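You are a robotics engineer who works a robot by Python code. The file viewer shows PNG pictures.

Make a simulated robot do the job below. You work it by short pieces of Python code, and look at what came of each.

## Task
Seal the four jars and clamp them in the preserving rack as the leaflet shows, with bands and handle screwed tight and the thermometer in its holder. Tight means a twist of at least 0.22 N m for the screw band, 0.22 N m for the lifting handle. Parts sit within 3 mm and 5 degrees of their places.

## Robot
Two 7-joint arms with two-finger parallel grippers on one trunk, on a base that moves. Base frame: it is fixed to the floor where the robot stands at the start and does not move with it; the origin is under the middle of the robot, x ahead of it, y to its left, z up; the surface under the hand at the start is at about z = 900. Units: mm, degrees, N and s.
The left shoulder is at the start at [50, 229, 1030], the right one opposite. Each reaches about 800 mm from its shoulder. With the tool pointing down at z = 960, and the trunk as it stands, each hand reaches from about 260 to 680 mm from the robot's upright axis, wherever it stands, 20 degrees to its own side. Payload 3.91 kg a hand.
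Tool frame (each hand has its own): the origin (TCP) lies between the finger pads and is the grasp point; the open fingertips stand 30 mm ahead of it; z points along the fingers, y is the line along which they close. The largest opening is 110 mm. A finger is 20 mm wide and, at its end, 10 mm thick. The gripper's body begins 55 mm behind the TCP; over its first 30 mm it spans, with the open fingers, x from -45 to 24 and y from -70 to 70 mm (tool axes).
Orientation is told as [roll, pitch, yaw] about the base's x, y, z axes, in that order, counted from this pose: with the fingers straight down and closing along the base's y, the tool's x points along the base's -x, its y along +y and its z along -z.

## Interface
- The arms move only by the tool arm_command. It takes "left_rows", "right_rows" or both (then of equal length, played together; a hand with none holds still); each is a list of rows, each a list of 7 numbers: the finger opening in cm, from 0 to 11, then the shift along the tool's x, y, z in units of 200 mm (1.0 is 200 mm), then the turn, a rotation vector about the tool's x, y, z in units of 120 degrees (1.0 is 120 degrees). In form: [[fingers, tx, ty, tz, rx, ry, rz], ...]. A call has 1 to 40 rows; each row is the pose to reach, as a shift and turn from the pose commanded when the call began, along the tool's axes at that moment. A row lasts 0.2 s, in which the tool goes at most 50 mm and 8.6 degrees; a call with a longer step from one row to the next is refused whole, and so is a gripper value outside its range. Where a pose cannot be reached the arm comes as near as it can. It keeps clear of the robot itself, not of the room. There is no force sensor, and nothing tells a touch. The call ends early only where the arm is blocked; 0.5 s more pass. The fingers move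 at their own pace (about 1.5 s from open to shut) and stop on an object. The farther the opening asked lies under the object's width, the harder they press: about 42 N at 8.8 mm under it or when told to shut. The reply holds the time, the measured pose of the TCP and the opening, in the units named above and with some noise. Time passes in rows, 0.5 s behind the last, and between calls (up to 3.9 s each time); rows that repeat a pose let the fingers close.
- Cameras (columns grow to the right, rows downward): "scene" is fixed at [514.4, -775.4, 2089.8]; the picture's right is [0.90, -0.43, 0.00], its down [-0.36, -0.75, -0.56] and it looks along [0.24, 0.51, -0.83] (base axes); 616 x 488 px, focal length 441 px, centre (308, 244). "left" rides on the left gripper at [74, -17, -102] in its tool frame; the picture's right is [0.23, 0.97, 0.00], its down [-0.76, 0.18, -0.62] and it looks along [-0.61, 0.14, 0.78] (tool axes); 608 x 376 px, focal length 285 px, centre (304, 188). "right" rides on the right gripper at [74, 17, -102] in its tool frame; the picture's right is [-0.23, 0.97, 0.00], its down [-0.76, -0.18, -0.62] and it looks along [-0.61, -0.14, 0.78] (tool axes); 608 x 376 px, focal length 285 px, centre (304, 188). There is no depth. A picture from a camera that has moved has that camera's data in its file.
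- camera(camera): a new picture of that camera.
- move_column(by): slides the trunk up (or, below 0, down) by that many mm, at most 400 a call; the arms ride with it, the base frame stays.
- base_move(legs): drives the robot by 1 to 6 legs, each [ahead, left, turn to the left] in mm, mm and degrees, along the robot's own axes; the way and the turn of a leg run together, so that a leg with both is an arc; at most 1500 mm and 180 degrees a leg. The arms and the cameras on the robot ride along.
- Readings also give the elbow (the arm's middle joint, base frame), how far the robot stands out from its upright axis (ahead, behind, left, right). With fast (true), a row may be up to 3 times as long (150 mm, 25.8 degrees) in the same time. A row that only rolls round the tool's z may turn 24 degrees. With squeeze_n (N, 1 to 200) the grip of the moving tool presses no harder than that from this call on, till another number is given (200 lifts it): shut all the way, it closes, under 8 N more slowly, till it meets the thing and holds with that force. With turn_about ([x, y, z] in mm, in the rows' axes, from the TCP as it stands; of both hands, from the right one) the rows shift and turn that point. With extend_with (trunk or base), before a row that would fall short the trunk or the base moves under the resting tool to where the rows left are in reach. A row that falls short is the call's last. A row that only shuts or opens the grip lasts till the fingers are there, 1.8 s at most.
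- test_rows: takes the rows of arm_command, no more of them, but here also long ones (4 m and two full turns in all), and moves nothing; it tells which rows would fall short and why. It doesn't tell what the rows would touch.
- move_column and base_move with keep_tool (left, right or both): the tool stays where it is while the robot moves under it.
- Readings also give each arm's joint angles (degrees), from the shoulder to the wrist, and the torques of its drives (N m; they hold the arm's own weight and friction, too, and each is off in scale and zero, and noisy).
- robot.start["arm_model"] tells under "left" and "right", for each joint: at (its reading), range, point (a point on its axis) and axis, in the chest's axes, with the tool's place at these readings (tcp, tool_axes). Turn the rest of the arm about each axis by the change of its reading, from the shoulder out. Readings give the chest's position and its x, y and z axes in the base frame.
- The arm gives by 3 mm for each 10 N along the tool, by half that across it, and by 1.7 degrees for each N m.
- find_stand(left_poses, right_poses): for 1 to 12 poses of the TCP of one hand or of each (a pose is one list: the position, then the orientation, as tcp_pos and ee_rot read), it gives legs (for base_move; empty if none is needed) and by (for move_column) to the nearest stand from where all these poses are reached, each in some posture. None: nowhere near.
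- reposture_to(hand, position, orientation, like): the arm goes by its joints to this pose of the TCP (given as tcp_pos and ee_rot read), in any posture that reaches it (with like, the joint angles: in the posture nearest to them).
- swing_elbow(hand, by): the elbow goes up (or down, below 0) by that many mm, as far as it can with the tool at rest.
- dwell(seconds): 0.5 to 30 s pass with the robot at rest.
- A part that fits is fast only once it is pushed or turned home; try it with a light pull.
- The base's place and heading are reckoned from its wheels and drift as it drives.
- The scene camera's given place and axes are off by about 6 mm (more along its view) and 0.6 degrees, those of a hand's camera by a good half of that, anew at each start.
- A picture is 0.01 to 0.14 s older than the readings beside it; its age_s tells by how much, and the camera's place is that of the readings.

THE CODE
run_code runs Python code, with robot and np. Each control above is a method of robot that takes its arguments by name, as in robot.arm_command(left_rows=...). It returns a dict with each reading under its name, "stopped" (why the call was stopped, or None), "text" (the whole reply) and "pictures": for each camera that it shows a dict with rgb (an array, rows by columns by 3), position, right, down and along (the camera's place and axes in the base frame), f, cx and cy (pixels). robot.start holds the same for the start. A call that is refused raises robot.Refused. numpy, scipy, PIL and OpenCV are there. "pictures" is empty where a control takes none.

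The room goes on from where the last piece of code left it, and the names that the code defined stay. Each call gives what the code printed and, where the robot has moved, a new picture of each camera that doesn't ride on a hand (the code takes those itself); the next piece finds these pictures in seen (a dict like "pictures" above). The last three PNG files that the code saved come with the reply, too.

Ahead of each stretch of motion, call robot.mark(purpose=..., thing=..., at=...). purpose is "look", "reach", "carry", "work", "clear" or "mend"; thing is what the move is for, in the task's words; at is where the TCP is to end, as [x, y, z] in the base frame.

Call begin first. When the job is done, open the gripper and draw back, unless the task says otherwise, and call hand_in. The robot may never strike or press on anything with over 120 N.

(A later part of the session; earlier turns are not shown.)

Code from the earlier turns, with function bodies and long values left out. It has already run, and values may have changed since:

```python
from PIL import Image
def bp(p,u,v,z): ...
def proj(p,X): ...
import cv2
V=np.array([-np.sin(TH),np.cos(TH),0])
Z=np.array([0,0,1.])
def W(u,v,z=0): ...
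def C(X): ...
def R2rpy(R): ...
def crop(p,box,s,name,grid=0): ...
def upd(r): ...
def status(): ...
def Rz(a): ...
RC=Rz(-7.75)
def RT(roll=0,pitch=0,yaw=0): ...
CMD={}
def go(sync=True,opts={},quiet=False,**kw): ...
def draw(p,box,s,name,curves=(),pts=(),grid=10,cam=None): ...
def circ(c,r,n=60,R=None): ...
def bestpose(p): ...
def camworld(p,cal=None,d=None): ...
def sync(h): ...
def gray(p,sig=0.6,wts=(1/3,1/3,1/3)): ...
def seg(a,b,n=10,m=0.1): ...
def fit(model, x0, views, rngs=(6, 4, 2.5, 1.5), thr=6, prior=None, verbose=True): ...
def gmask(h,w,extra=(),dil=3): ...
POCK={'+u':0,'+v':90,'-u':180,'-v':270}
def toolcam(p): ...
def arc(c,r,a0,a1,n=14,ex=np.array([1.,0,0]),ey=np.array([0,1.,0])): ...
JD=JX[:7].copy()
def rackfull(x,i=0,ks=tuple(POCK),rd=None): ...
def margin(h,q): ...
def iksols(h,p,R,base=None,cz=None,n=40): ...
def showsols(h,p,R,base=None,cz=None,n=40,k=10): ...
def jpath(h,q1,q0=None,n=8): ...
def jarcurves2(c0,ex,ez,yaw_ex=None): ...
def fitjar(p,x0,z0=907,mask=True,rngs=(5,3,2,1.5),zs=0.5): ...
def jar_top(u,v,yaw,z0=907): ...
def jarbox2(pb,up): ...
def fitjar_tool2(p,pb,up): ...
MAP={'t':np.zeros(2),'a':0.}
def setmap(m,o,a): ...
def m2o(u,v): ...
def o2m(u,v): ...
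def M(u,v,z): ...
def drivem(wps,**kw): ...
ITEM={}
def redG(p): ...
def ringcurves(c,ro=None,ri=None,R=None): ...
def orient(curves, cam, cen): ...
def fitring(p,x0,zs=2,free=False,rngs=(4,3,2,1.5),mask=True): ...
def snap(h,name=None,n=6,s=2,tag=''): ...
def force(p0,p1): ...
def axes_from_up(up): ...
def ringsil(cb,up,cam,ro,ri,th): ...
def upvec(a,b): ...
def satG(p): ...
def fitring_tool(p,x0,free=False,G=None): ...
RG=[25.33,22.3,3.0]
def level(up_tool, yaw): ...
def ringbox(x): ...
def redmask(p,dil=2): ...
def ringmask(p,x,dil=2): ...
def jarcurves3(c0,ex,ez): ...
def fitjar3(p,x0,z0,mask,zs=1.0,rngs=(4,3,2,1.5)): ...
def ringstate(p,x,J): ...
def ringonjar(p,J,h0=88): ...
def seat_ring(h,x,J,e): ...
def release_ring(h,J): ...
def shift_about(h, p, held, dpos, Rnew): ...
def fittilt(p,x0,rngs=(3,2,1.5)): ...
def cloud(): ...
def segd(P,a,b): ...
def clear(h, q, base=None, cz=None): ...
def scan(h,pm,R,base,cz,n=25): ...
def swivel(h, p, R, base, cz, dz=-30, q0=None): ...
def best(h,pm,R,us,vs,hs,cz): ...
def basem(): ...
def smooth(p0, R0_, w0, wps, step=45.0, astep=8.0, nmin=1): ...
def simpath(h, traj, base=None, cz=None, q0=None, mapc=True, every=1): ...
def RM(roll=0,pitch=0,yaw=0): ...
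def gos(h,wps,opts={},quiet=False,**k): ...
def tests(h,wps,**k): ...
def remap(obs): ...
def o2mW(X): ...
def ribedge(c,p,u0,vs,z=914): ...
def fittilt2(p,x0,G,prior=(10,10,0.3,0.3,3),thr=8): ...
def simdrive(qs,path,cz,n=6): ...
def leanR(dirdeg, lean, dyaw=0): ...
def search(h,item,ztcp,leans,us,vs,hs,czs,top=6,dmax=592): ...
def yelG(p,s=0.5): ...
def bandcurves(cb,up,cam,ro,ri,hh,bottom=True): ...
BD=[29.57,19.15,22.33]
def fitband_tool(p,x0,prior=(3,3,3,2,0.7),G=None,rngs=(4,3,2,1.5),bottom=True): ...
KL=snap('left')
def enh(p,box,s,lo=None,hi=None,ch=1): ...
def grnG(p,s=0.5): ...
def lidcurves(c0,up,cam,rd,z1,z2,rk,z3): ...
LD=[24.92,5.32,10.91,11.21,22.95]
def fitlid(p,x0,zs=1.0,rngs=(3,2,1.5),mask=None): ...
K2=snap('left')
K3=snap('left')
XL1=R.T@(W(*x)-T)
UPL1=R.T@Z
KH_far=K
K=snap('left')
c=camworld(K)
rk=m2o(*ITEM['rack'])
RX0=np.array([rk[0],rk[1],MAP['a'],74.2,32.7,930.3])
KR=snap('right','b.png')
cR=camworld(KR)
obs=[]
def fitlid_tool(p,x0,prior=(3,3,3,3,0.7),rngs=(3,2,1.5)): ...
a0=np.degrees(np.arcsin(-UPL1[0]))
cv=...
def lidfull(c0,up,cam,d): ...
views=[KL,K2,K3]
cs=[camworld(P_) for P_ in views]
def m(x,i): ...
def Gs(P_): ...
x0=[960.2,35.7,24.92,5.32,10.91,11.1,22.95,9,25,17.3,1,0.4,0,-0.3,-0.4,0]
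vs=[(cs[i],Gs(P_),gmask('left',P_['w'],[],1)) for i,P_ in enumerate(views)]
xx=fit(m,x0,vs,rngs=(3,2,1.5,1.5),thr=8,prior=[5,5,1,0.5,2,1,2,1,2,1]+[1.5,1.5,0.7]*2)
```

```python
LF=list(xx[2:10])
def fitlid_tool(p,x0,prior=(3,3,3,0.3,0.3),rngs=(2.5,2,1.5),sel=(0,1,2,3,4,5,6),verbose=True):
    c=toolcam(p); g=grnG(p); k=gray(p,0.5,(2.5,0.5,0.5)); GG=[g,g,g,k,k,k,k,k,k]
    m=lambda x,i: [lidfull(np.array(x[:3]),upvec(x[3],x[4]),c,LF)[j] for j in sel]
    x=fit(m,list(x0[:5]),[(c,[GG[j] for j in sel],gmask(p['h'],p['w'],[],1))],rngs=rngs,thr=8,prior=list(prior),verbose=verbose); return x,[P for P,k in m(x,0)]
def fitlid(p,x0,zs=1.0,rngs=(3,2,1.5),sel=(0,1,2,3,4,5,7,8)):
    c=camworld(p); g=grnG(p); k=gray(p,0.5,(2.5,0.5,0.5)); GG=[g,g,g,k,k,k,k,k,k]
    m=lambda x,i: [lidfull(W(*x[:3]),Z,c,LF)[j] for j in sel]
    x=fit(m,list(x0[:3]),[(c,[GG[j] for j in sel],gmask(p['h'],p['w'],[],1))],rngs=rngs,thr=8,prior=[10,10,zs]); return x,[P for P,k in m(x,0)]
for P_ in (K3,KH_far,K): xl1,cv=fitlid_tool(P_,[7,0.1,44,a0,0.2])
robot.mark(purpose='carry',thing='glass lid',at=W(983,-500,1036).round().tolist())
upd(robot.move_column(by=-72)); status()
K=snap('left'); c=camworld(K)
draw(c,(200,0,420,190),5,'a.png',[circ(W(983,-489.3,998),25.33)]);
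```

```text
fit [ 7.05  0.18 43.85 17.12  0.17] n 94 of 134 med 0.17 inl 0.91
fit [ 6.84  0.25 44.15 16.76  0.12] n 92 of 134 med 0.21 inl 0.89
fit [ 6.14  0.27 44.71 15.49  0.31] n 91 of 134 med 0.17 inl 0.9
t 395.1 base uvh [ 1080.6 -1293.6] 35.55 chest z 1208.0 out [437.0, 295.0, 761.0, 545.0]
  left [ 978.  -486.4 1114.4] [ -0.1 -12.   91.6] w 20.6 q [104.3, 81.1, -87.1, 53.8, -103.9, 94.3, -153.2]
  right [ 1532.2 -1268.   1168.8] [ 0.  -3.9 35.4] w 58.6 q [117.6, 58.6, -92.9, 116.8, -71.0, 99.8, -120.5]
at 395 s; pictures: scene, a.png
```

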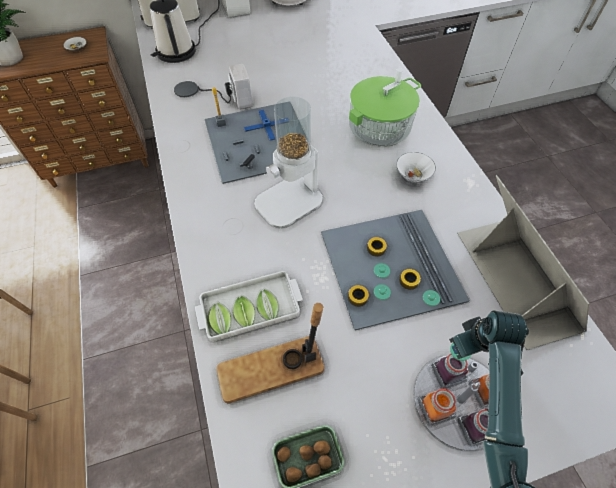

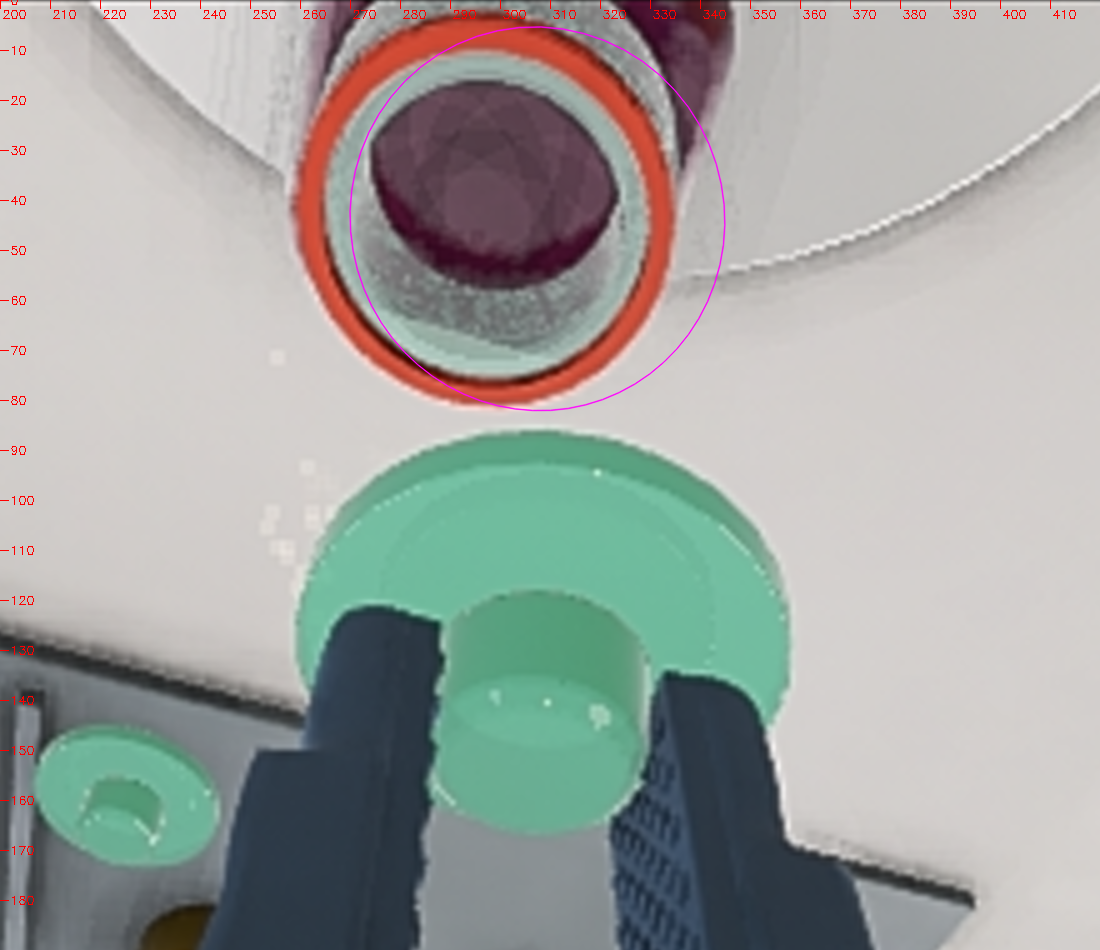

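```python
def lidmask(p,x,dil=2):
    c=toolcam(p); m=np.zeros((376,608),np.uint8); up=upvec(x[3],x[4]); ex=np.cross([0,1.,0],up); ex/=np.linalg.norm(ex); ey=np.cross(up,ex)
    P=np.vstack([arc(x[:3]+up*h,r,0,360,40,ex,ey) for r,h in[(LF[0],LF[1]),(LF[0],LF[2]),(LF[3],LF[6])]])
    cv2.fillConvexPoly(m,cv2.convexHull(np.round(proj(c,P)-0.5).astype(np.int32)),1)
    return cv2.dilate(m,np.ones((2*dil+1,2*dil+1),np.uint8))>0
def fitjr(p,x0,mask=None,zs=1.5,ds=0.5,rngs=(4,3,2,1.5)):
    # jar with ring: x=[u,v,z, ring du, dv]
    c=camworld(p); a=gray(p,0.5,(0.5,0.5,0)); b=gray(p,0.5,(-0.3,0.65,0.65))
    def m(x,i):
        c0=W(*x[:3]); ex=c['position']-c0; ex[2]=0; ex/=np.linalg.norm(ex)
        return jarcurves3(c0,ex,Z)[:3]+ringsil(c0+W(x[3],x[4],88.3),Z,c,*RG)[:3]
    mk=gmask(p['h'],p['w'],[],1)
    x=fit(m,list(x0[:5]),[(c,[a,a,a,b,b,b],mk if mask is None else mk|mask)],rngs=rngs,thr=5,prior=[10,10,zs,ds,ds]); return x,[P for P,k in m(x,0)]
xl1=np.array([6.95,0.2,44.0,17.1,0.2])
X=C(bp(c,297,41.5,997)); JR,cv=fitjr(K,[X[0],X[1],907,0,0],lidmask(K,xl1))
draw(c,(240,0,360,100),7,'a.png',cv)
sync('left')
Rp=level(upvec(*xl1[3:5]),91); print(R2rpy(RC.T@Rp))
wps=[dict(p=W(*JR[:3])+Z*104-Rp@xl1[:3],R=Rp,step=30)]
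simpath('left',smooth(*CMD['left'],5,wps)); tests('left',wps)
```

```text
fit [ 989.78 -488.21  906.55    0.08   -4.48] n 81 of 132 med 0.29 inl 0.83
[  0.20925025 -17.09989261  90.9685408 ]
0 [ 982. -489. 1094.] [ 101.   84.  -88.   59. -103.   90. -150.] 0.0 [253. 163. 103. 102. 113.]
1 [ 986. -492. 1074.] [  99.   86.  -90.   63. -102.   86. -147.] 0.0 [257. 146.  81.  82.  93.]
2 [ 990. -494. 1055.] [  97.   87.  -91.   67. -102.   81. -144.] 0.0 [262. 128.  60.  62.  73.]
3 rows: every row is in reach
at 395 s; pictures: scene, a.png
```

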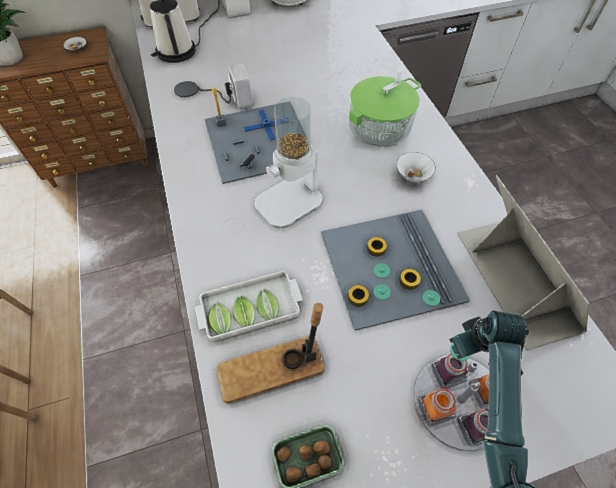

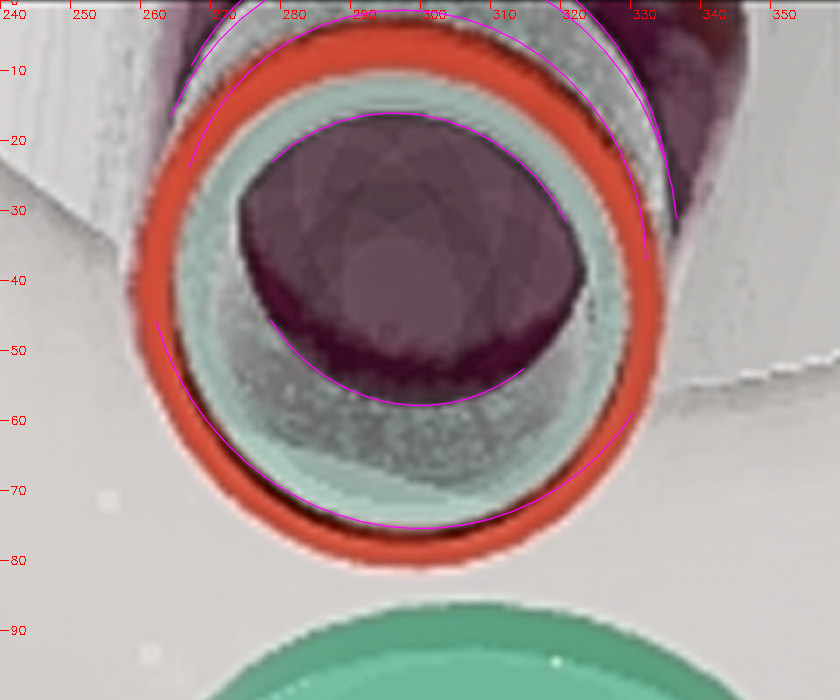

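```python
JR,cv=fitjr(K,[JR[0],JR[1],JR[2],0,0],lidmask(K,xl1),rngs=(1.5,1.5))
wps=[dict(p=W(*JR[:3])+Z*104-Rp@xl1[:3],R=Rp,step=30)]
gos('left',wps)
def lidstate(p,xl,JR,zs=1.0,**k):
    J2,cv=fitjr(p,JR,lidmask(p,xl),zs=zs,ds=0.02,**k); T,R=bestpose(p); e=T+R@xl[:3]-W(*J2[:3])
    print('plug bottom rel jar',C(e).round(2),'by readings',C(T+R@xl[:3]-W(*JR[:3])).round(2),'tilt',np.degrees(np.arccos((R@upvec(xl[3],xl[4]))@Z)).round(1)); return J2,cv,e
K2=snap('left'); J2,cv,e=lidstate(K2,xl1,JR,rngs=(2.5,2,1.5))
draw(camworld(K2),(235,40,385,180),6,'a.png',cv);
```

```text
fit [ 989.79 -488.26  906.68    0.11    0.21] n 116 of 132 med 0.16 inl 0.99
left n 3 t 396.1 at [ 989.9 -494.4 1052.3] err [-0.3  0.1 -2.5] [-0.3  -0.11  0.05] w 20.6 q [95.5, 87.3, -90.6, 67.1, -101.5, 80.9, -144.3] cz 1208.0
fit [ 989.9  -488.28  907.25    0.12    0.2 ] n 81 of 132 med 0.19 inl 1.0
plug bottom rel jar [ -0.55  -0.63 100.61] by readings [ -0.44  -0.64 101.18] tilt 0.3
at 396 s; pictures: scene, a.png
```

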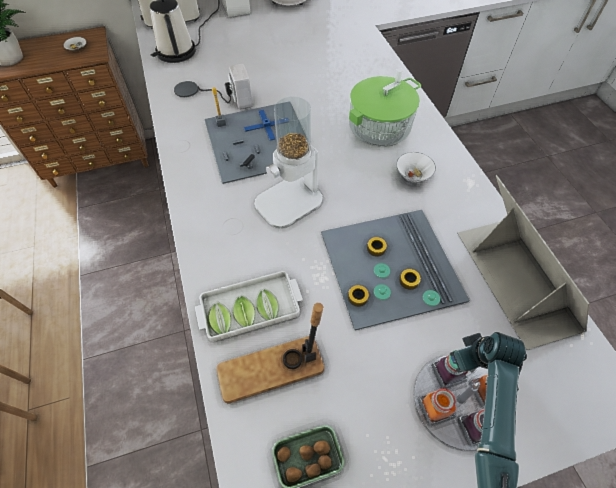

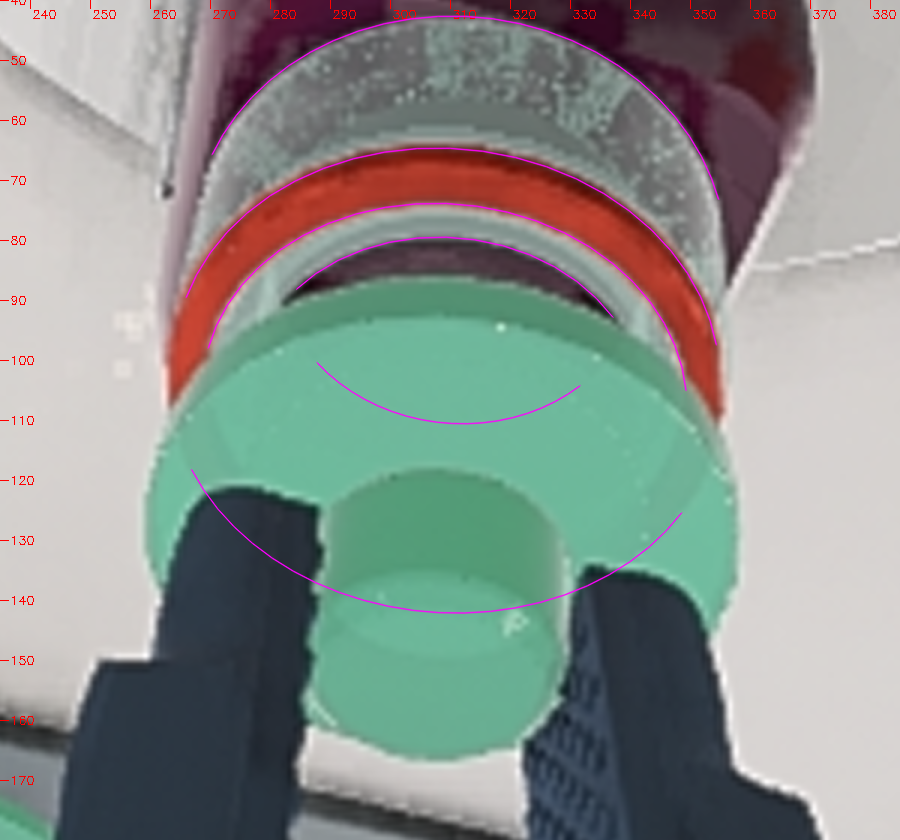

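```python
p0,R0c=CMD['left']; tgt=p0-e+Z*85.6
go(sync=False,left=[dict(p=tgt+Z*7,n=1),dict(p=tgt,n=2)])
K3=snap('left'); J3,cv,e=lidstate(K3,xl1,J2,zs=0.7,rngs=(2,1.5)); print(force(K2,K3))
xt,_=fitlid_tool(K3,xl1,prior=(3,3,3,3,1))
draw(camworld(K3),(235,50,385,180),6,'a.png',cv);
```

```text
left n 3 t 396.9 at [ 990.9 -492.9 1037.9] err [ 0.1  1.  -1.9] [-0.4  -0.11  0.05] w 20.6 q [93.8, 87.1, -91.5, 66.7, -100.7, 78.5, -143.9] cz 1208.0
fit [ 989.38 -486.34  904.7     0.12    0.2 ] n 44 of 132 med 0.11 inl 0.98
plug bottom rel jar [ 0.8  -1.04 89.53] by readings [ 0.29  0.9  86.98] tilt 0.3
[ 0.1 -1.5  0.5]
fit [ 6.55  0.19 44.39 16.09  0.46] n 92 of 134 med 0.28 inl 0.89
at 397 s; pictures: scene, a.png
```

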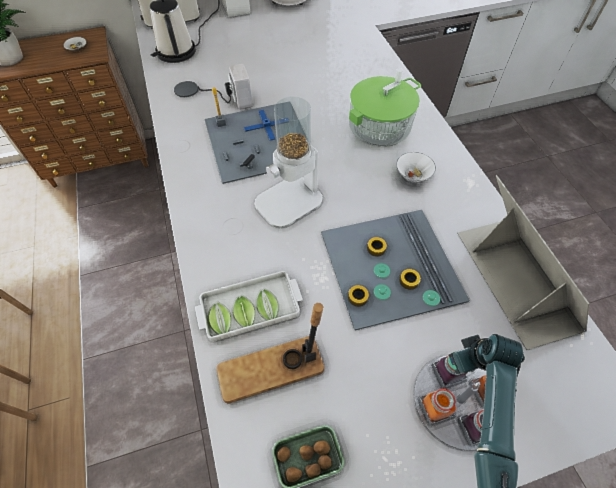

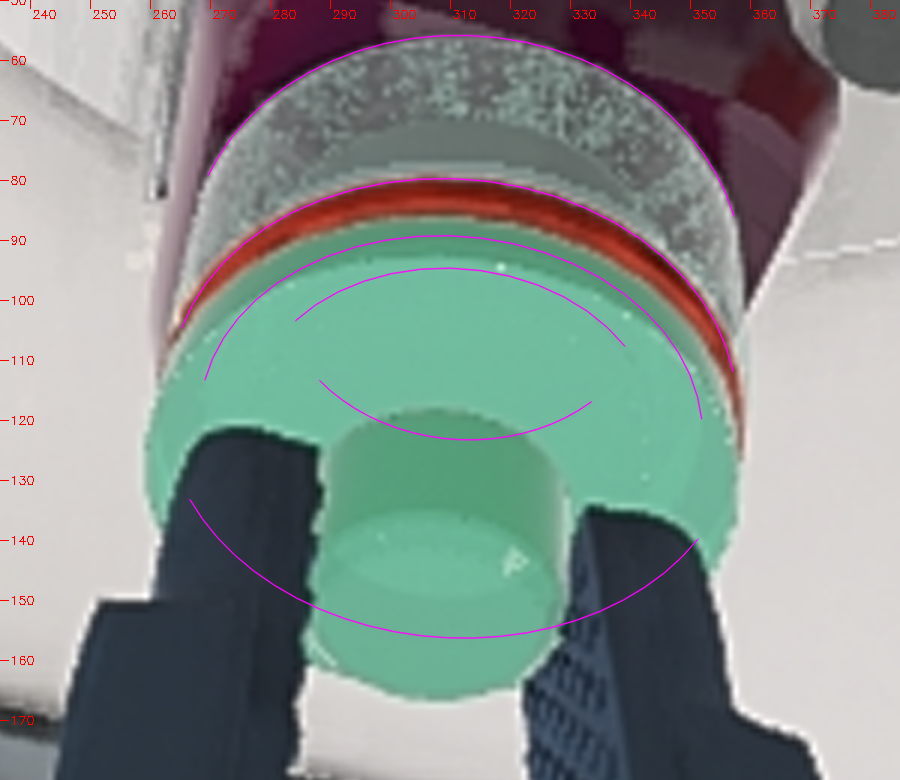

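```python
p0,R0c=CMD['left']; p1=p0+W(-0.5,-0.6,-1.4)
go(sync=False,left=[dict(p=p1,n=2)])
K4=snap('left'); print(force(K3,K4))
robot.mark(purpose='clear',thing='glass lid',at=(p1+Z*60).round().tolist())
go(sync=False,left=[dict(p=p1,w=40,n=3),dict(p=p1+Z*30-V*4,n=1)])
K5=snap('left'); x,cv=fitlid(K5,[J2[0],J2[1],J2[2]+86],zs=3)
T,R=bestpose(K5); xl_=np.r_[R.T@(W(*x)-T),17,0]
J5,cv2_=fitjr(K5,J2,lidmask(K5,xl_),zs=1,ds=0.02,rngs=(2.5,2,1.5)); print('lid rel jar',(x-J5[:3]).round(2))
Image.fromarray(np.hstack([crop(K4,(245,45,375,175),5,None),draw(camworld(K5),(245,20,375,150),5,None,cv+cv2_[:1]+cv2_[3:4])])).save('a.png')
```

```text
left n 2 t 397.6 at [ 989.3 -494.2 1037.9] err [-1.   0.3 -0.5] [-0.1  -0.11  0.05] w 20.6 q [93.6, 87.6, -91.5, 67.6, -100.8, 78.2, -143.5] cz 1208.0
[-0.1  2.   2.2]
left n 4 t 399.3 at [ 988.9 -498.8 1066.9] err [-1.4 -0.3 -1.5] [-0.1  -0.11 -0.05] w 39.7 q [96.1, 87.9, -88.3, 68.5, -102.8, 83.5, -144.1] cz 1208.0
fit [ 989.04 -487.99  992.08] n 125 of 132 med 0.17 inl 0.9
fit [ 988.98 -487.67  906.64    0.12    0.2 ] n 26 of 132 med 0.1 inl 1.0
lid rel jar [ 0.06 -0.31 85.44]
at 399 s; pictures: scene, a.png
```

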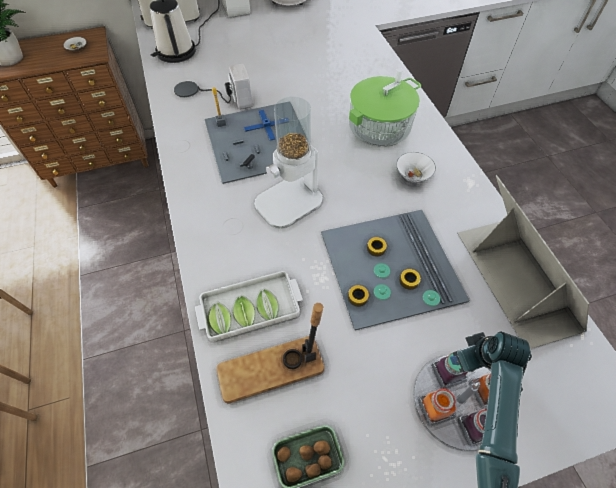

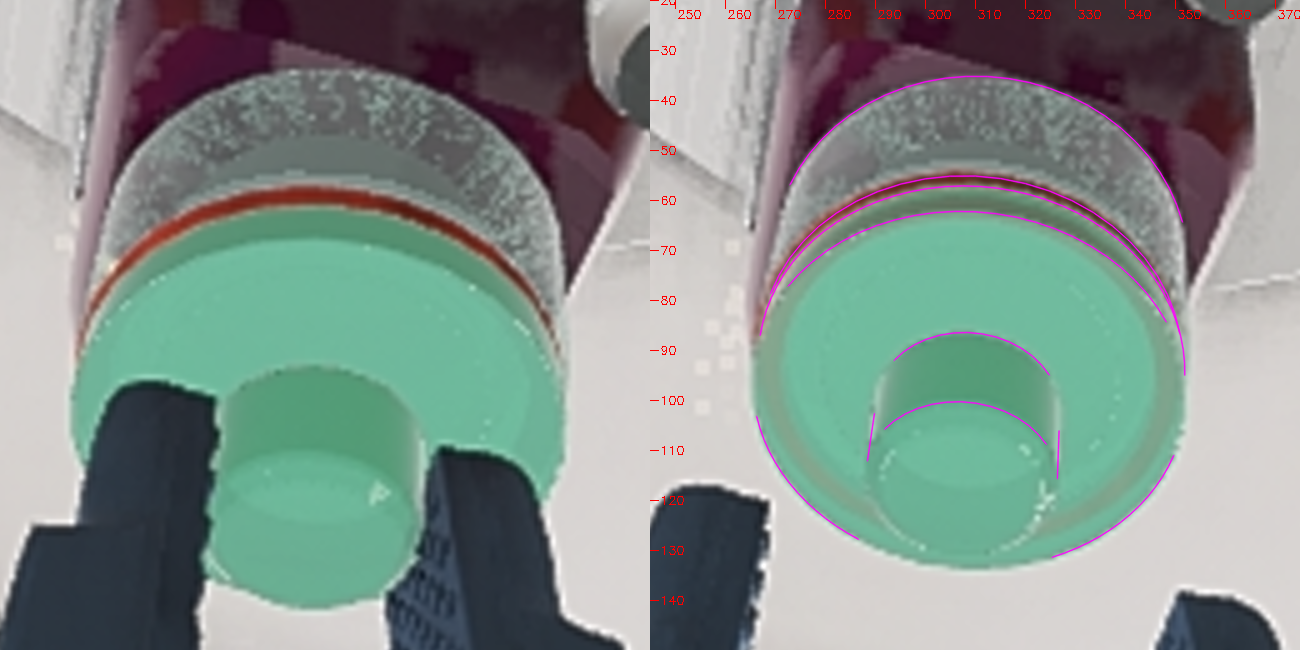

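```python
JP=np.array([989.4,-488.0]); JOFF={}
print(o2m(*JP))
setmap(ITEM['rack']+[0,74.2],JP,MAP['a']); print(basem())
robot.mark(purpose='reach',thing='glass lid',at=M(*ITEM['lid4'],950).round().tolist())
drivem([(1238,-1036,35.5)])
K=snap('left'); c=camworld(K)
draw(c,(0,0,608,376),2,'a.png',pts=[M(*ITEM[k],z) for k,z in [('lid2',917),('lid3',917),('lid4',917),('band3',929.3),('band2',929.3),('band4',929.3),('mA',907),('mB',907),('mC',907),('mD',907)]],grid=50);
```

```text
[1091.64379208 -447.84561498]
(np.float64(1188.718662772476), np.float64(-1255.0765127609316), np.float64(36.03609643965169))
legs [[168.0, 149.0, -0.54]]
t 401.6 base uvh [ 1134.5 -1071.1] 34.45 chest z 1207.8 out [437.0, 295.0, 740.0, 545.0]
  left [1051.  -273.1 1066.7] [ -0.  -17.2  90.4] w 39.7 q [96.1, 87.9, -88.3, 68.5, -102.8, 83.5, -144.0]
  right [ 1585.2 -1048.4  1167.7] [ 0.  -3.9 34.8] w 58.6 q [117.6, 58.6, -92.9, 116.9, -71.0, 99.8, -120.4]
map [ 1241. -1032.]
at 402 s; pictures: scene, a.png
```

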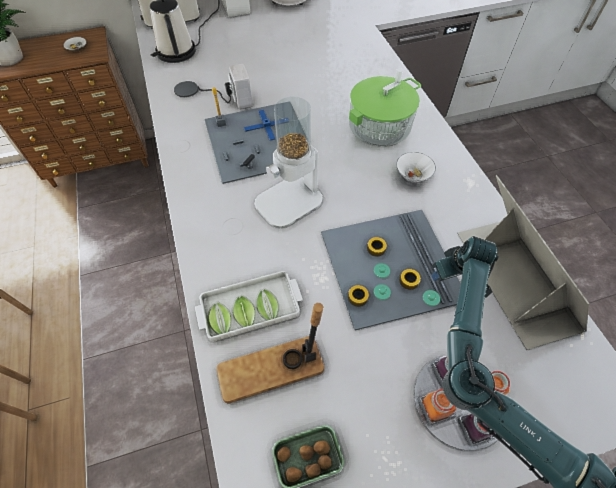

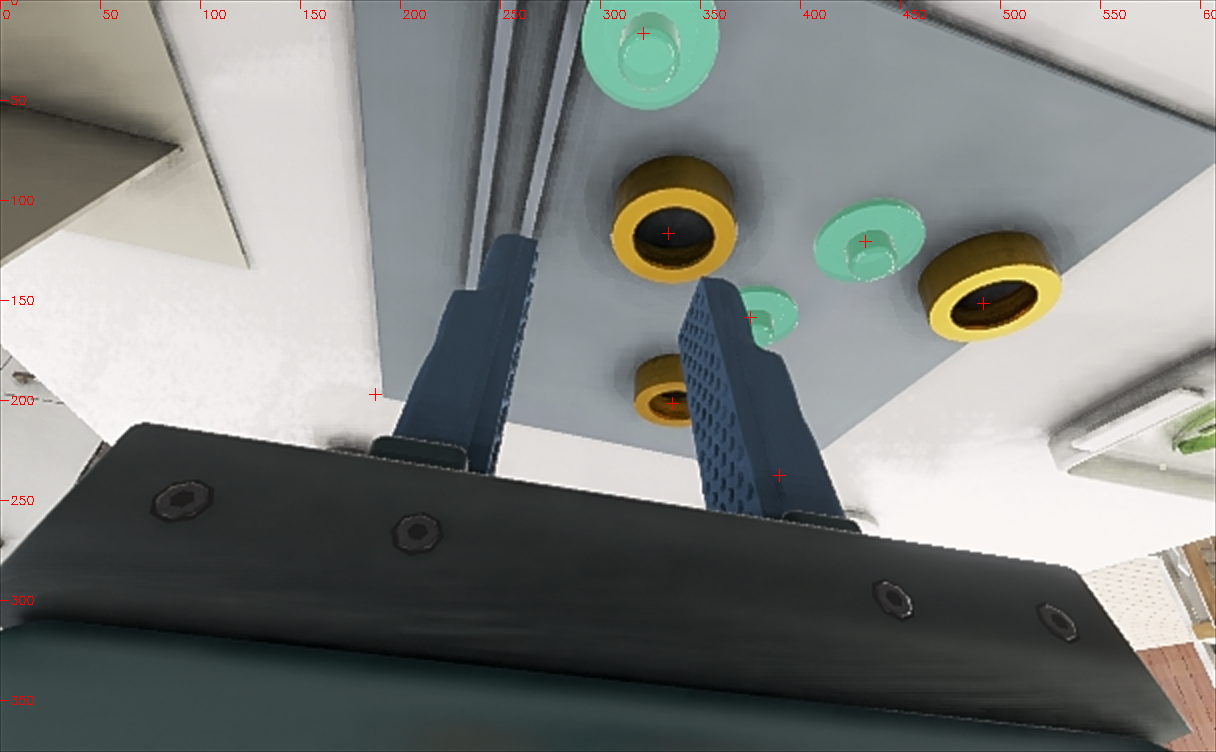

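```python
X=C(bp(c,325,19,917)); x4,cv=fitlid(K,[X[0],X[1],907],zs=0.5,rngs=(5,3,2,1.5))
def fitband(p,x0,zs=1.0,rngs=(5,3,2,1.5),z=None):
    c=camworld(p); m=lambda x,i: bandcurves(W(*x[:3]),Z,c,*BD)
    x=fit(m,list(x0[:3]),[(c,yelG(p),gmask(p['h'],p['w'],[],1))],rngs=rngs,thr=6,prior=[10,10,zs]); return x,[P for P,k in m(x,0)]
X=C(bp(c,337,117,929.3)); b3,cvb=fitband(K,[X[0],X[1],907],0.5)
X=C(bp(c,497.5,152,929.3)); b4,cvb4=fitband(K,[X[0],X[1],907],0.5)
X=C(bp(c,435,121,917)); x3,cv3=fitlid(K,[X[0],X[1],907],zs=0.5,rngs=(4,3,2,1.5))
draw(c,(280,0,560,190),4,'a.png',cv+cvb+cvb4+cv3)
remap([(ITEM['lid4'],x4),(ITEM['band3'],b3),(ITEM['lid3'],x3),(ITEM['band4'],b4)]); print(basem())
ITEM['band4']=o2m(*b4[:2])
sync('left'); yawL=90.5; fw=W(np.cos(np.radians(yawL)),np.sin(np.radians(yawL)))
Rg=RT(0,-4,yawL); pg=W(x4[0],x4[1],919.3)+fw*1-Rg@[0,0,30]
wps=[dict(p=pg+Z*28,R=Rg,w=38,step=35)]
simpath('left',smooth(*CMD['left'],38,wps+[dict(p=pg)])); tests('left',wps+[dict(p=pg)])
```

```text
fit [1045.21 -269.04  906.65] n 73 of 132 med 0.15 inl 0.92
fit [1009.84 -191.68  905.92] n 107 of 110 med 0.13 inl 1.0
fit [ 837.73 -195.74  905.44] n 110 of 110 med 0.16 inl 1.0
fit [ 912.14 -204.16  905.36] n 127 of 132 med 0.15 inl 0.91
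MAP {'t': array([-103.73528209,  -36.32767495]), 'a': np.float64(0.09539007696276537)} res [[-0.9, 0.7], [-1.1, 0.0], [-0.5, -1.0], [2.5, 0.3]]
(np.float64(1236.5116170849342), np.float64(-1036.8273960675779), np.float64(34.35460992303724))
0 [1048. -272. 1043.] [  94.   86.  -90.   64.  -99.   83. -147.] 0.0 [113. 118. 168. 140. 181.]
1 [1046. -271. 1015.] [  91.   83.  -92.   58.  -94.   81. -150.] 0.0 [105. 110. 169. 150. 183.]
2 [1045. -270.  984.] [  87.   80.  -94.   51.  -88.   80. -153.] 0.0 [ 94. 100. 170. 164. 189.]
3 [1045. -270.  949.] [  82.   78.  -96.   47.  -84.   75. -155.] 0.0 [ 83.  87. 172. 179. 191.]
4 rows: every row is in reach
at 402 s; pictures: scene, a.png
```

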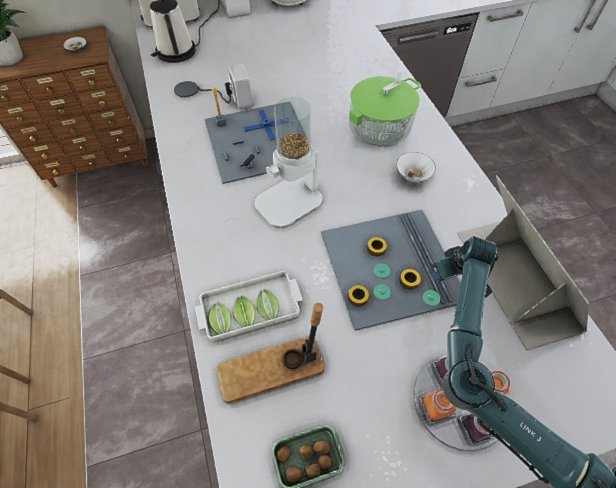

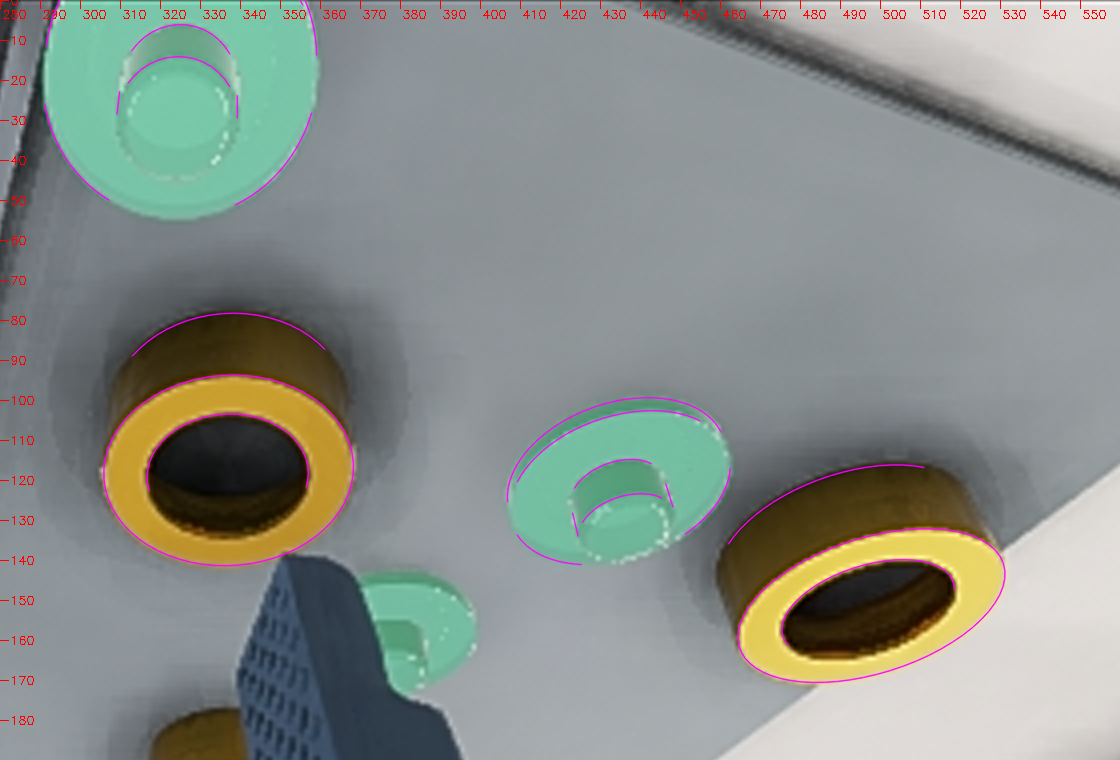

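```python
def lidrel(p,x0,zs=2):
    x,cv=fitlid(p,x0,zs=zs); T,R=bestpose(p); e=T+R@[0,0,30]-W(*x)
    print('lid in tool',(R.T@(W(*x)-T)).round(2),'tip rel lid',C(e).round(1)); return x,cv,e
gos('left',[dict(p=pg+Z*40,R=Rg,w=38),dict(p=pg+Z*7,step=20)])
K2=snap('left'); x,cv,e=lidrel(K2,x4)
draw(camworld(K2),(220,50,400,210),4,'a.png',cv);
```

```text
left n 4 t 402.9 at [1044.7 -270.3  955.9] err [-0.5 -0.2 -0.3] [0.1  0.2  0.06] w 38.2 q [81.4, 78.3, -92.9, 48.3, -85.7, 76.8, -154.4] cz 1207.8
fit [1044.41 -269.65  907.59] n 92 of 132 med 0.24 inl 0.89
lid in tool [ 2.08  0.07 48.83] tip rel lid [ 0.1  0.7 18.9]
at 403 s; pictures: scene, a.png
```

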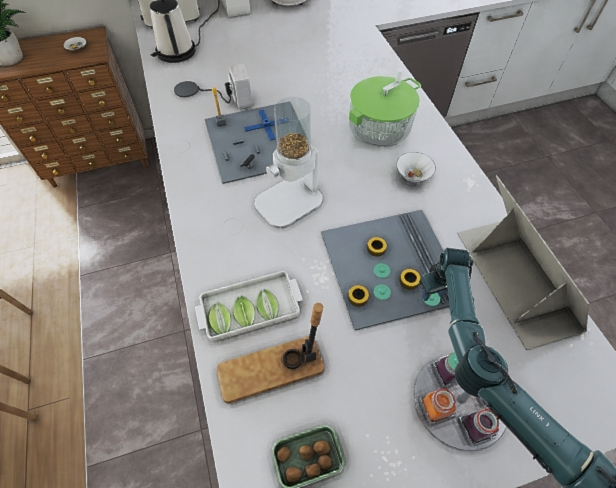

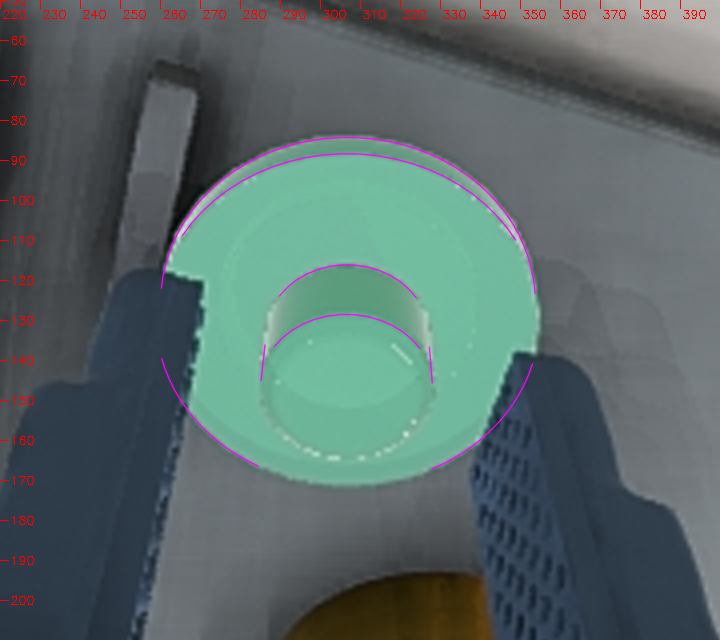

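```python
p0,R0c=CMD['left']
go(sync=False,opts=dict(squeeze_n=25),left=[dict(p=p0-e+Z*12.6+fw*1,n=2),dict(w=5,n=5)])
K3=snap('left'); x,cv,e=lidrel(K3,x); T,R=bestpose(K3); up=R.T@Z
xl=np.r_[R.T@(W(*x)-T),np.degrees(np.arcsin(-up[0])),np.degrees(np.arcsin(up[1]))]; print(xl.round(2))
draw(camworld(K3),(220,50,400,210),4,'a.png',cv);
```

```text
left n 7 t 405.4 at [1043.5 -271.4  949.9] err [-1.6 -1.5  0. ] [0.1  0.2  0.06] w 20.7 q [80.3, 77.8, -93.1, 47.4, -84.9, 75.7, -154.9] cz 1207.8
fit [1043.96 -270.8   907.83] n 72 of 132 med 0.22 inl 0.89
lid in tool [ 2.86  0.09 41.77] tip rel lid [ 0.1  2.  11.9]
[ 2.86  0.09 41.77  4.17  0.2 ]
at 405 s; pictures: scene, a.png
```

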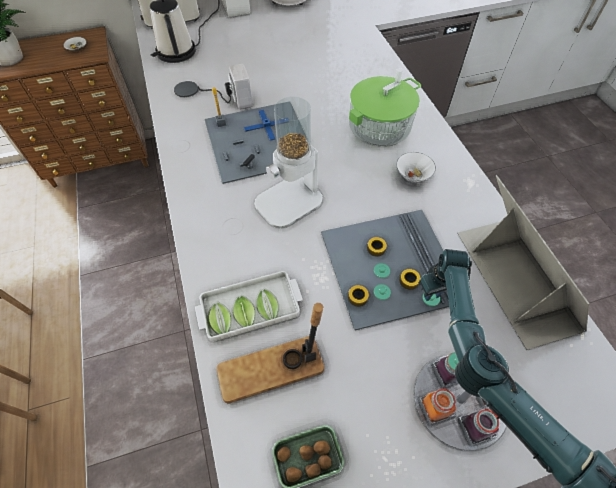

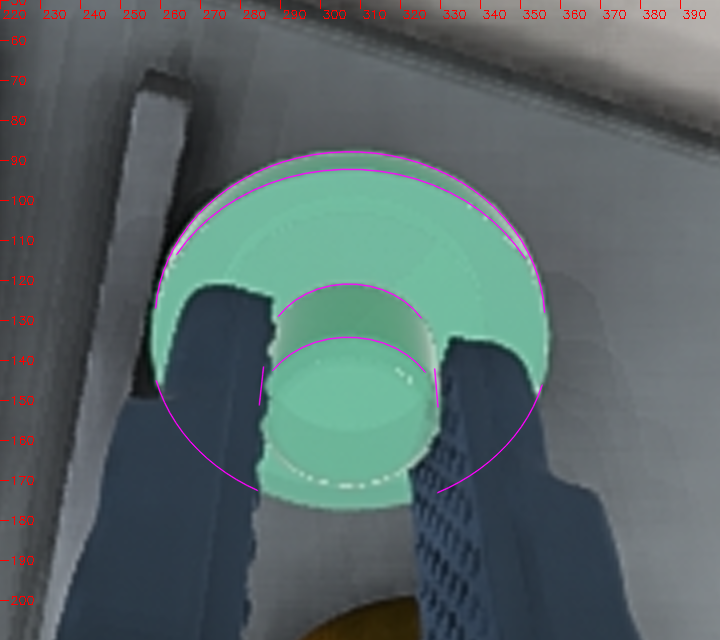

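```python
def jarm(k): return ITEM['rack']+Rz(POCK[k])[:2,:2]@[74.2,0]
robot.mark(purpose='carry',thing='glass lid',at=M(*jarm('+u'),1035).round().tolist())
p0,R0c=CMD['left']
wps=[dict(p=p0+Z*40),dict(p=M(1163,-268,1088))]
simpath('left',smooth(p0,R0c,5,wps)); gos('left',wps)
bm=basem(); drivem([(bm[0]+3,bm[1]-240,bm[2])])
K=snap('left'); c=camworld(K)
draw(c,(170,0,470,200),4,'a.png',[circ(M(*jarm(k),998),25.33) for k in POCK]);
```

```text
0 [1045. -270.  986.] [  86.   79.  -92.   49.  -88.   81. -154.] 0.0 [ 91.  98. 170. 163. 188.]
1 [1047. -274. 1021.] [  90.   80.  -90.   51.  -92.   87. -153.] 0.0 [100. 108. 169. 148. 182.]
2 [1052. -285. 1055.] [  95.   82.  -88.   56.  -95.   93. -150.] 0.0 [108. 118. 164. 134. 177.]
3 [1060. -302. 1088.] [  99.   84.  -86.   62.  -97.   99. -146.] 0.0 [114. 125. 158. 124. 171.]
left n 4 t 406.7 at [1060.2 -302.4 1089.2] err [ 0.5 -0.   1.2] [0.2  0.2  0.16] w 20.7 q [96.9, 83.2, -83.2, 62.1, -98.3, 99.1, -146.5] cz 1207.8
legs [[-133.0, -199.8, 0.0]]
t 408.9 base uvh [ 1138.1 -1310.7] 34.65 chest z 1208.3 out [435.0, 295.0, 720.0, 546.0]
  left [1065.2 -545.1 1089.9] [ 0.2 -4.2 90.6] w 20.7 q [96.9, 83.3, -83.3, 62.3, -98.2, 99.0, -146.4]
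  right [ 1589.2 -1290.9  1167.7] [ 0.1 -3.9 34.8] w 58.6 q [117.6, 58.6, -92.9, 116.9, -71.0, 99.7, -120.4]
map [ 1240. -1276.]
at 409 s; pictures: scene, a.png
```

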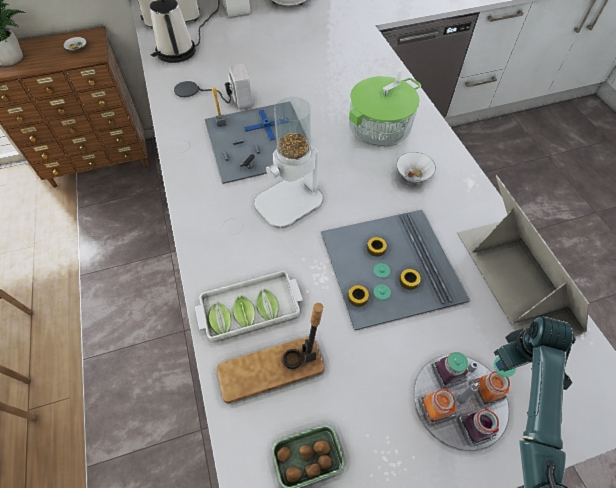

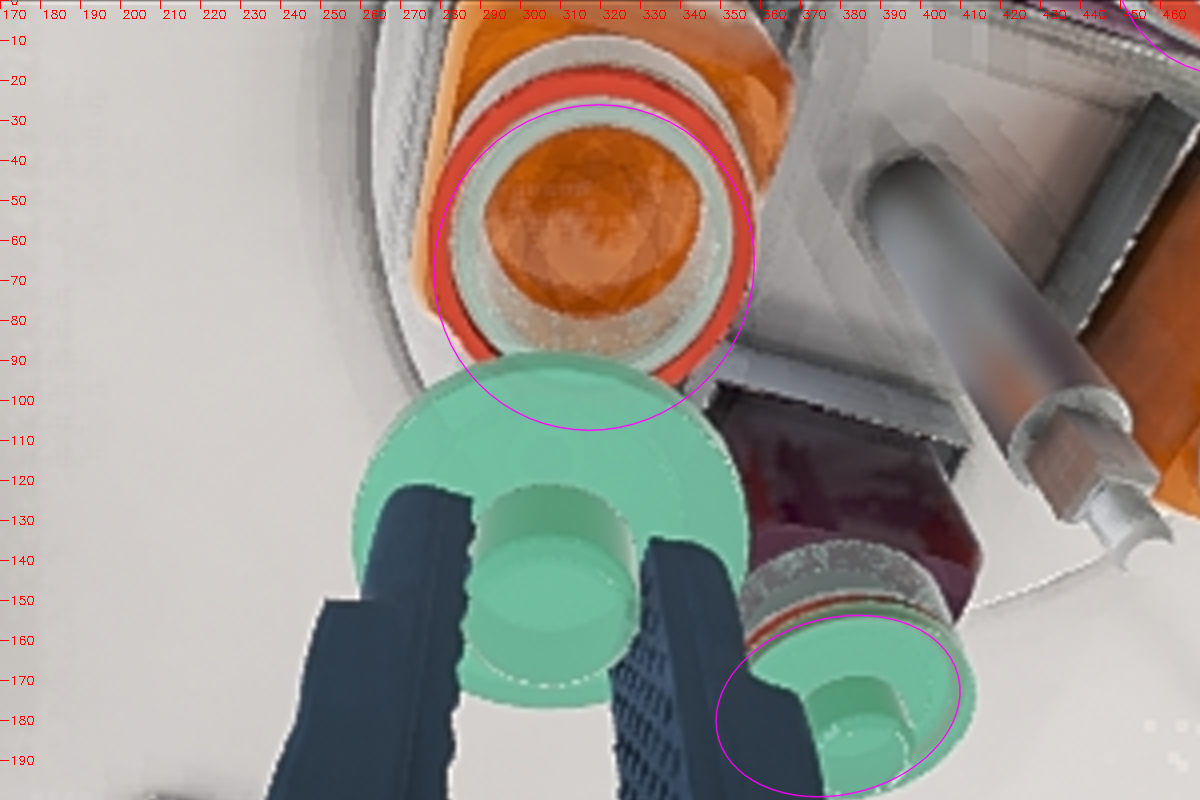

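```python
KP1=K
def jarfromred(p,px,xl):
    c=camworld(p); X=C(bp(c,*px,997)); mk=lidmask(p,xl)
    J0,cv=fitjr(p,[X[0],X[1],907,0,0],mk,zs=0.7,ds=0.02,rngs=(3,2.5,2))
    return fitjr(p,J0,mk,zs=1.5,ds=0.5,rngs=(1.5,1.5))
xl,_=fitlid_tool(K,xl,prior=(2,2,1,0.1,0.1))
JR,cv=jarfromred(K,(317.5,57.5),xl)
draw(c,(260,0,380,110),6,'a.png',cv)
sync('left')
def hoverlid(JR,xl,yaw,hz=103):
    Rp=level(upvec(*xl[3:5]),yaw)
    wps=[dict(p=W(*JR[:3])+Z*hz-Rp@xl[:3],R=Rp,step=25)]
    simpath('left',smooth(*CMD['left'],5,wps)); return wps
wps=hoverlid(JR,xl,90.5)
```

```text
fit [ 2.51  0.49 42.87  4.15  0.2 ] n 88 of 134 med 0.38 inl 0.85
fit [1063.69 -565.56  900.63    0.     -0.  ] n 95 of 132 med 0.4 inl 0.72
fit [1063.47 -565.46  900.18    0.33   -0.02] n 82 of 132 med 0.31 inl 0.84
0 [1065. -556. 1068.] [  94.   86.  -85.   67.  -96.   95. -144.] 0.0 [251. 155.  93.  65. 152.]
1 [1064. -566. 1046.] [  92.   89.  -87.   72.  -94.   92. -141.] 0.0 [257. 140.  75.  44. 141.]
at 409 s; pictures: a.png
```

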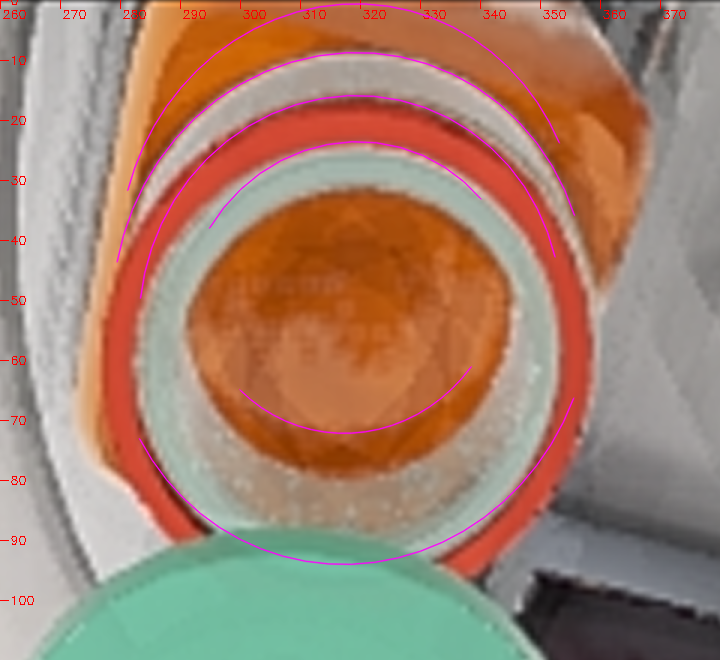

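```python
xl=np.array([2.86,0.1,41.9,4.17,0.2])
def jarfrommouth(p,px,xl):
    # px: nearest point of the mouth's inner edge
    c=camworld(p); X=bp(c,*px,997); d=X-c['position']; d[2]=0; X=C(X+d/np.linalg.norm(d)*JD[2]); mk=lidmask(p,xl)
    J0,cv=fitjr(p,[X[0],X[1],907,0,0],mk,zs=0.7,ds=0.02,rngs=(2.5,2))
    return fitjr(p,J0,mk,zs=1.5,ds=0.5,rngs=(1.5,1.5))
JR,cv=jarfrommouth(K,(319,31.3),xl)
draw(c,(260,0,380,110),6,'a.png',cv)
wps=hoverlid(JR,xl,90.5)
```

```text
fit [1062.64 -562.74  906.59    0.83   -0.01] n 113 of 132 med 0.29 inl 0.94
fit [1062.65 -562.53  906.43    0.87   -0.25] n 117 of 132 med 0.25 inl 0.92
0 [1064. -554. 1071.] [  94.   86.  -85.   67.  -96.   96. -144.] 0.0 [250. 156.  95.  67. 153.]
1 [1063. -563. 1051.] [  92.   88.  -86.   70.  -95.   93. -142.] 0.0 [256. 143.  78.  48. 142.]
at 409 s; pictures: a.png
```

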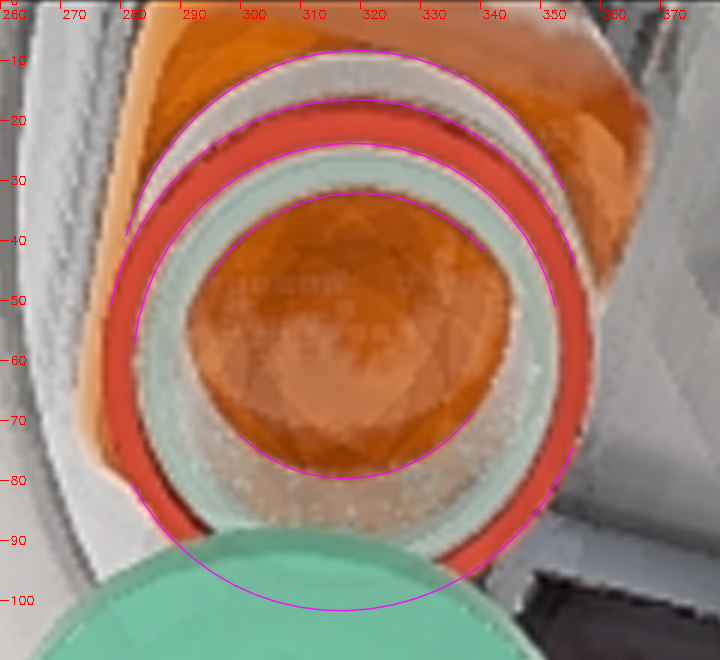

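```python
gos('left',wps)
K2=snap('left'); J2,cv,e=lidstate(K2,xl,JR,rngs=(2.5,2,1.5))
draw(camworld(K2),(235,40,385,180),5,'a.png',cv);
```

```text
left n 2 t 409.8 at [1063.8 -560.  1050. ] err [ 0.9  2.8 -1.4] [-0.07 -0.   -0.04] w 20.7 q [91.7, 88.0, -85.5, 70.2, -94.7, 92.7, -142.4] cz 1207.9
fit [1063.19 -561.27  907.32    0.87   -0.25] n 67 of 132 med 0.2 inl 0.97
plug bottom rel jar [ -0.26   0.87 100.57] by readings [  0.28   2.13 101.46] tilt 0.1
at 410 s; pictures: scene, a.png
```

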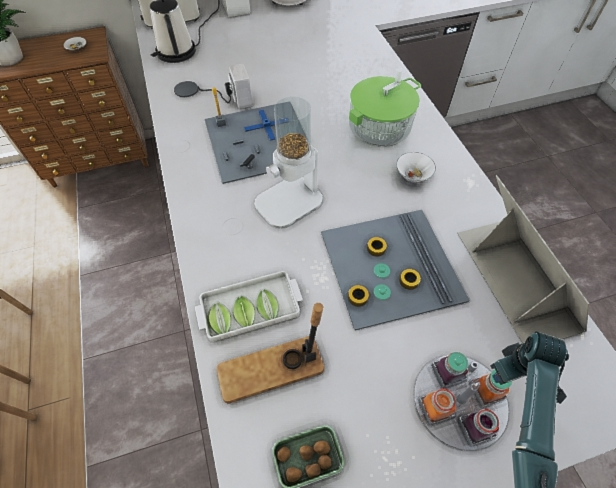

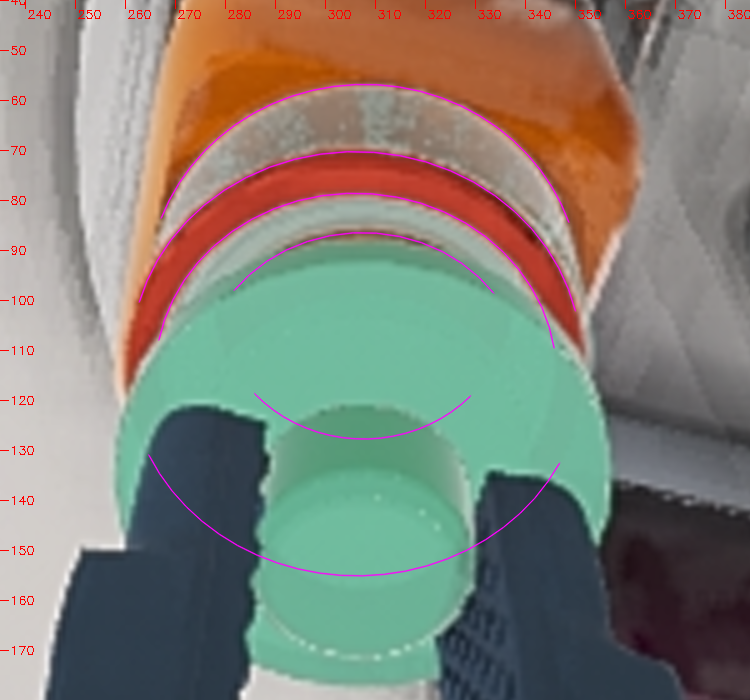

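```python
p0,R0c=CMD['left']; tgt=p0-e+Z*84.8-V*0.4
go(sync=False,left=[dict(p=tgt+Z*7,n=1),dict(p=tgt,n=2)])
K3=snap('left'); J3,cv,e=lidstate(K3,xl,J2,zs=0.3,rngs=(2,1.5)); print(force(K2,K3))
crop(K3,(235,50,385,180),5,'a.png');
```

```text
left n 3 t 410.6 at [1063.3 -561.5 1035.8] err [0.2 2.5 0.1] [ 0.03 -0.   -0.04] w 20.7 q [89.9, 88.4, -86.5, 70.8, -93.9, 90.0, -142.0] cz 1208.0
fit [1062.27 -561.15  907.2     0.87   -0.26] n 39 of 132 med 0.1 inl 1.0
plug bottom rel jar [ 0.19  0.21 86.25] by readings [-0.73  0.33 86.13] tilt 0.0
[0.6 0.2 4.4]
at 411 s; pictures: scene, a.png
```

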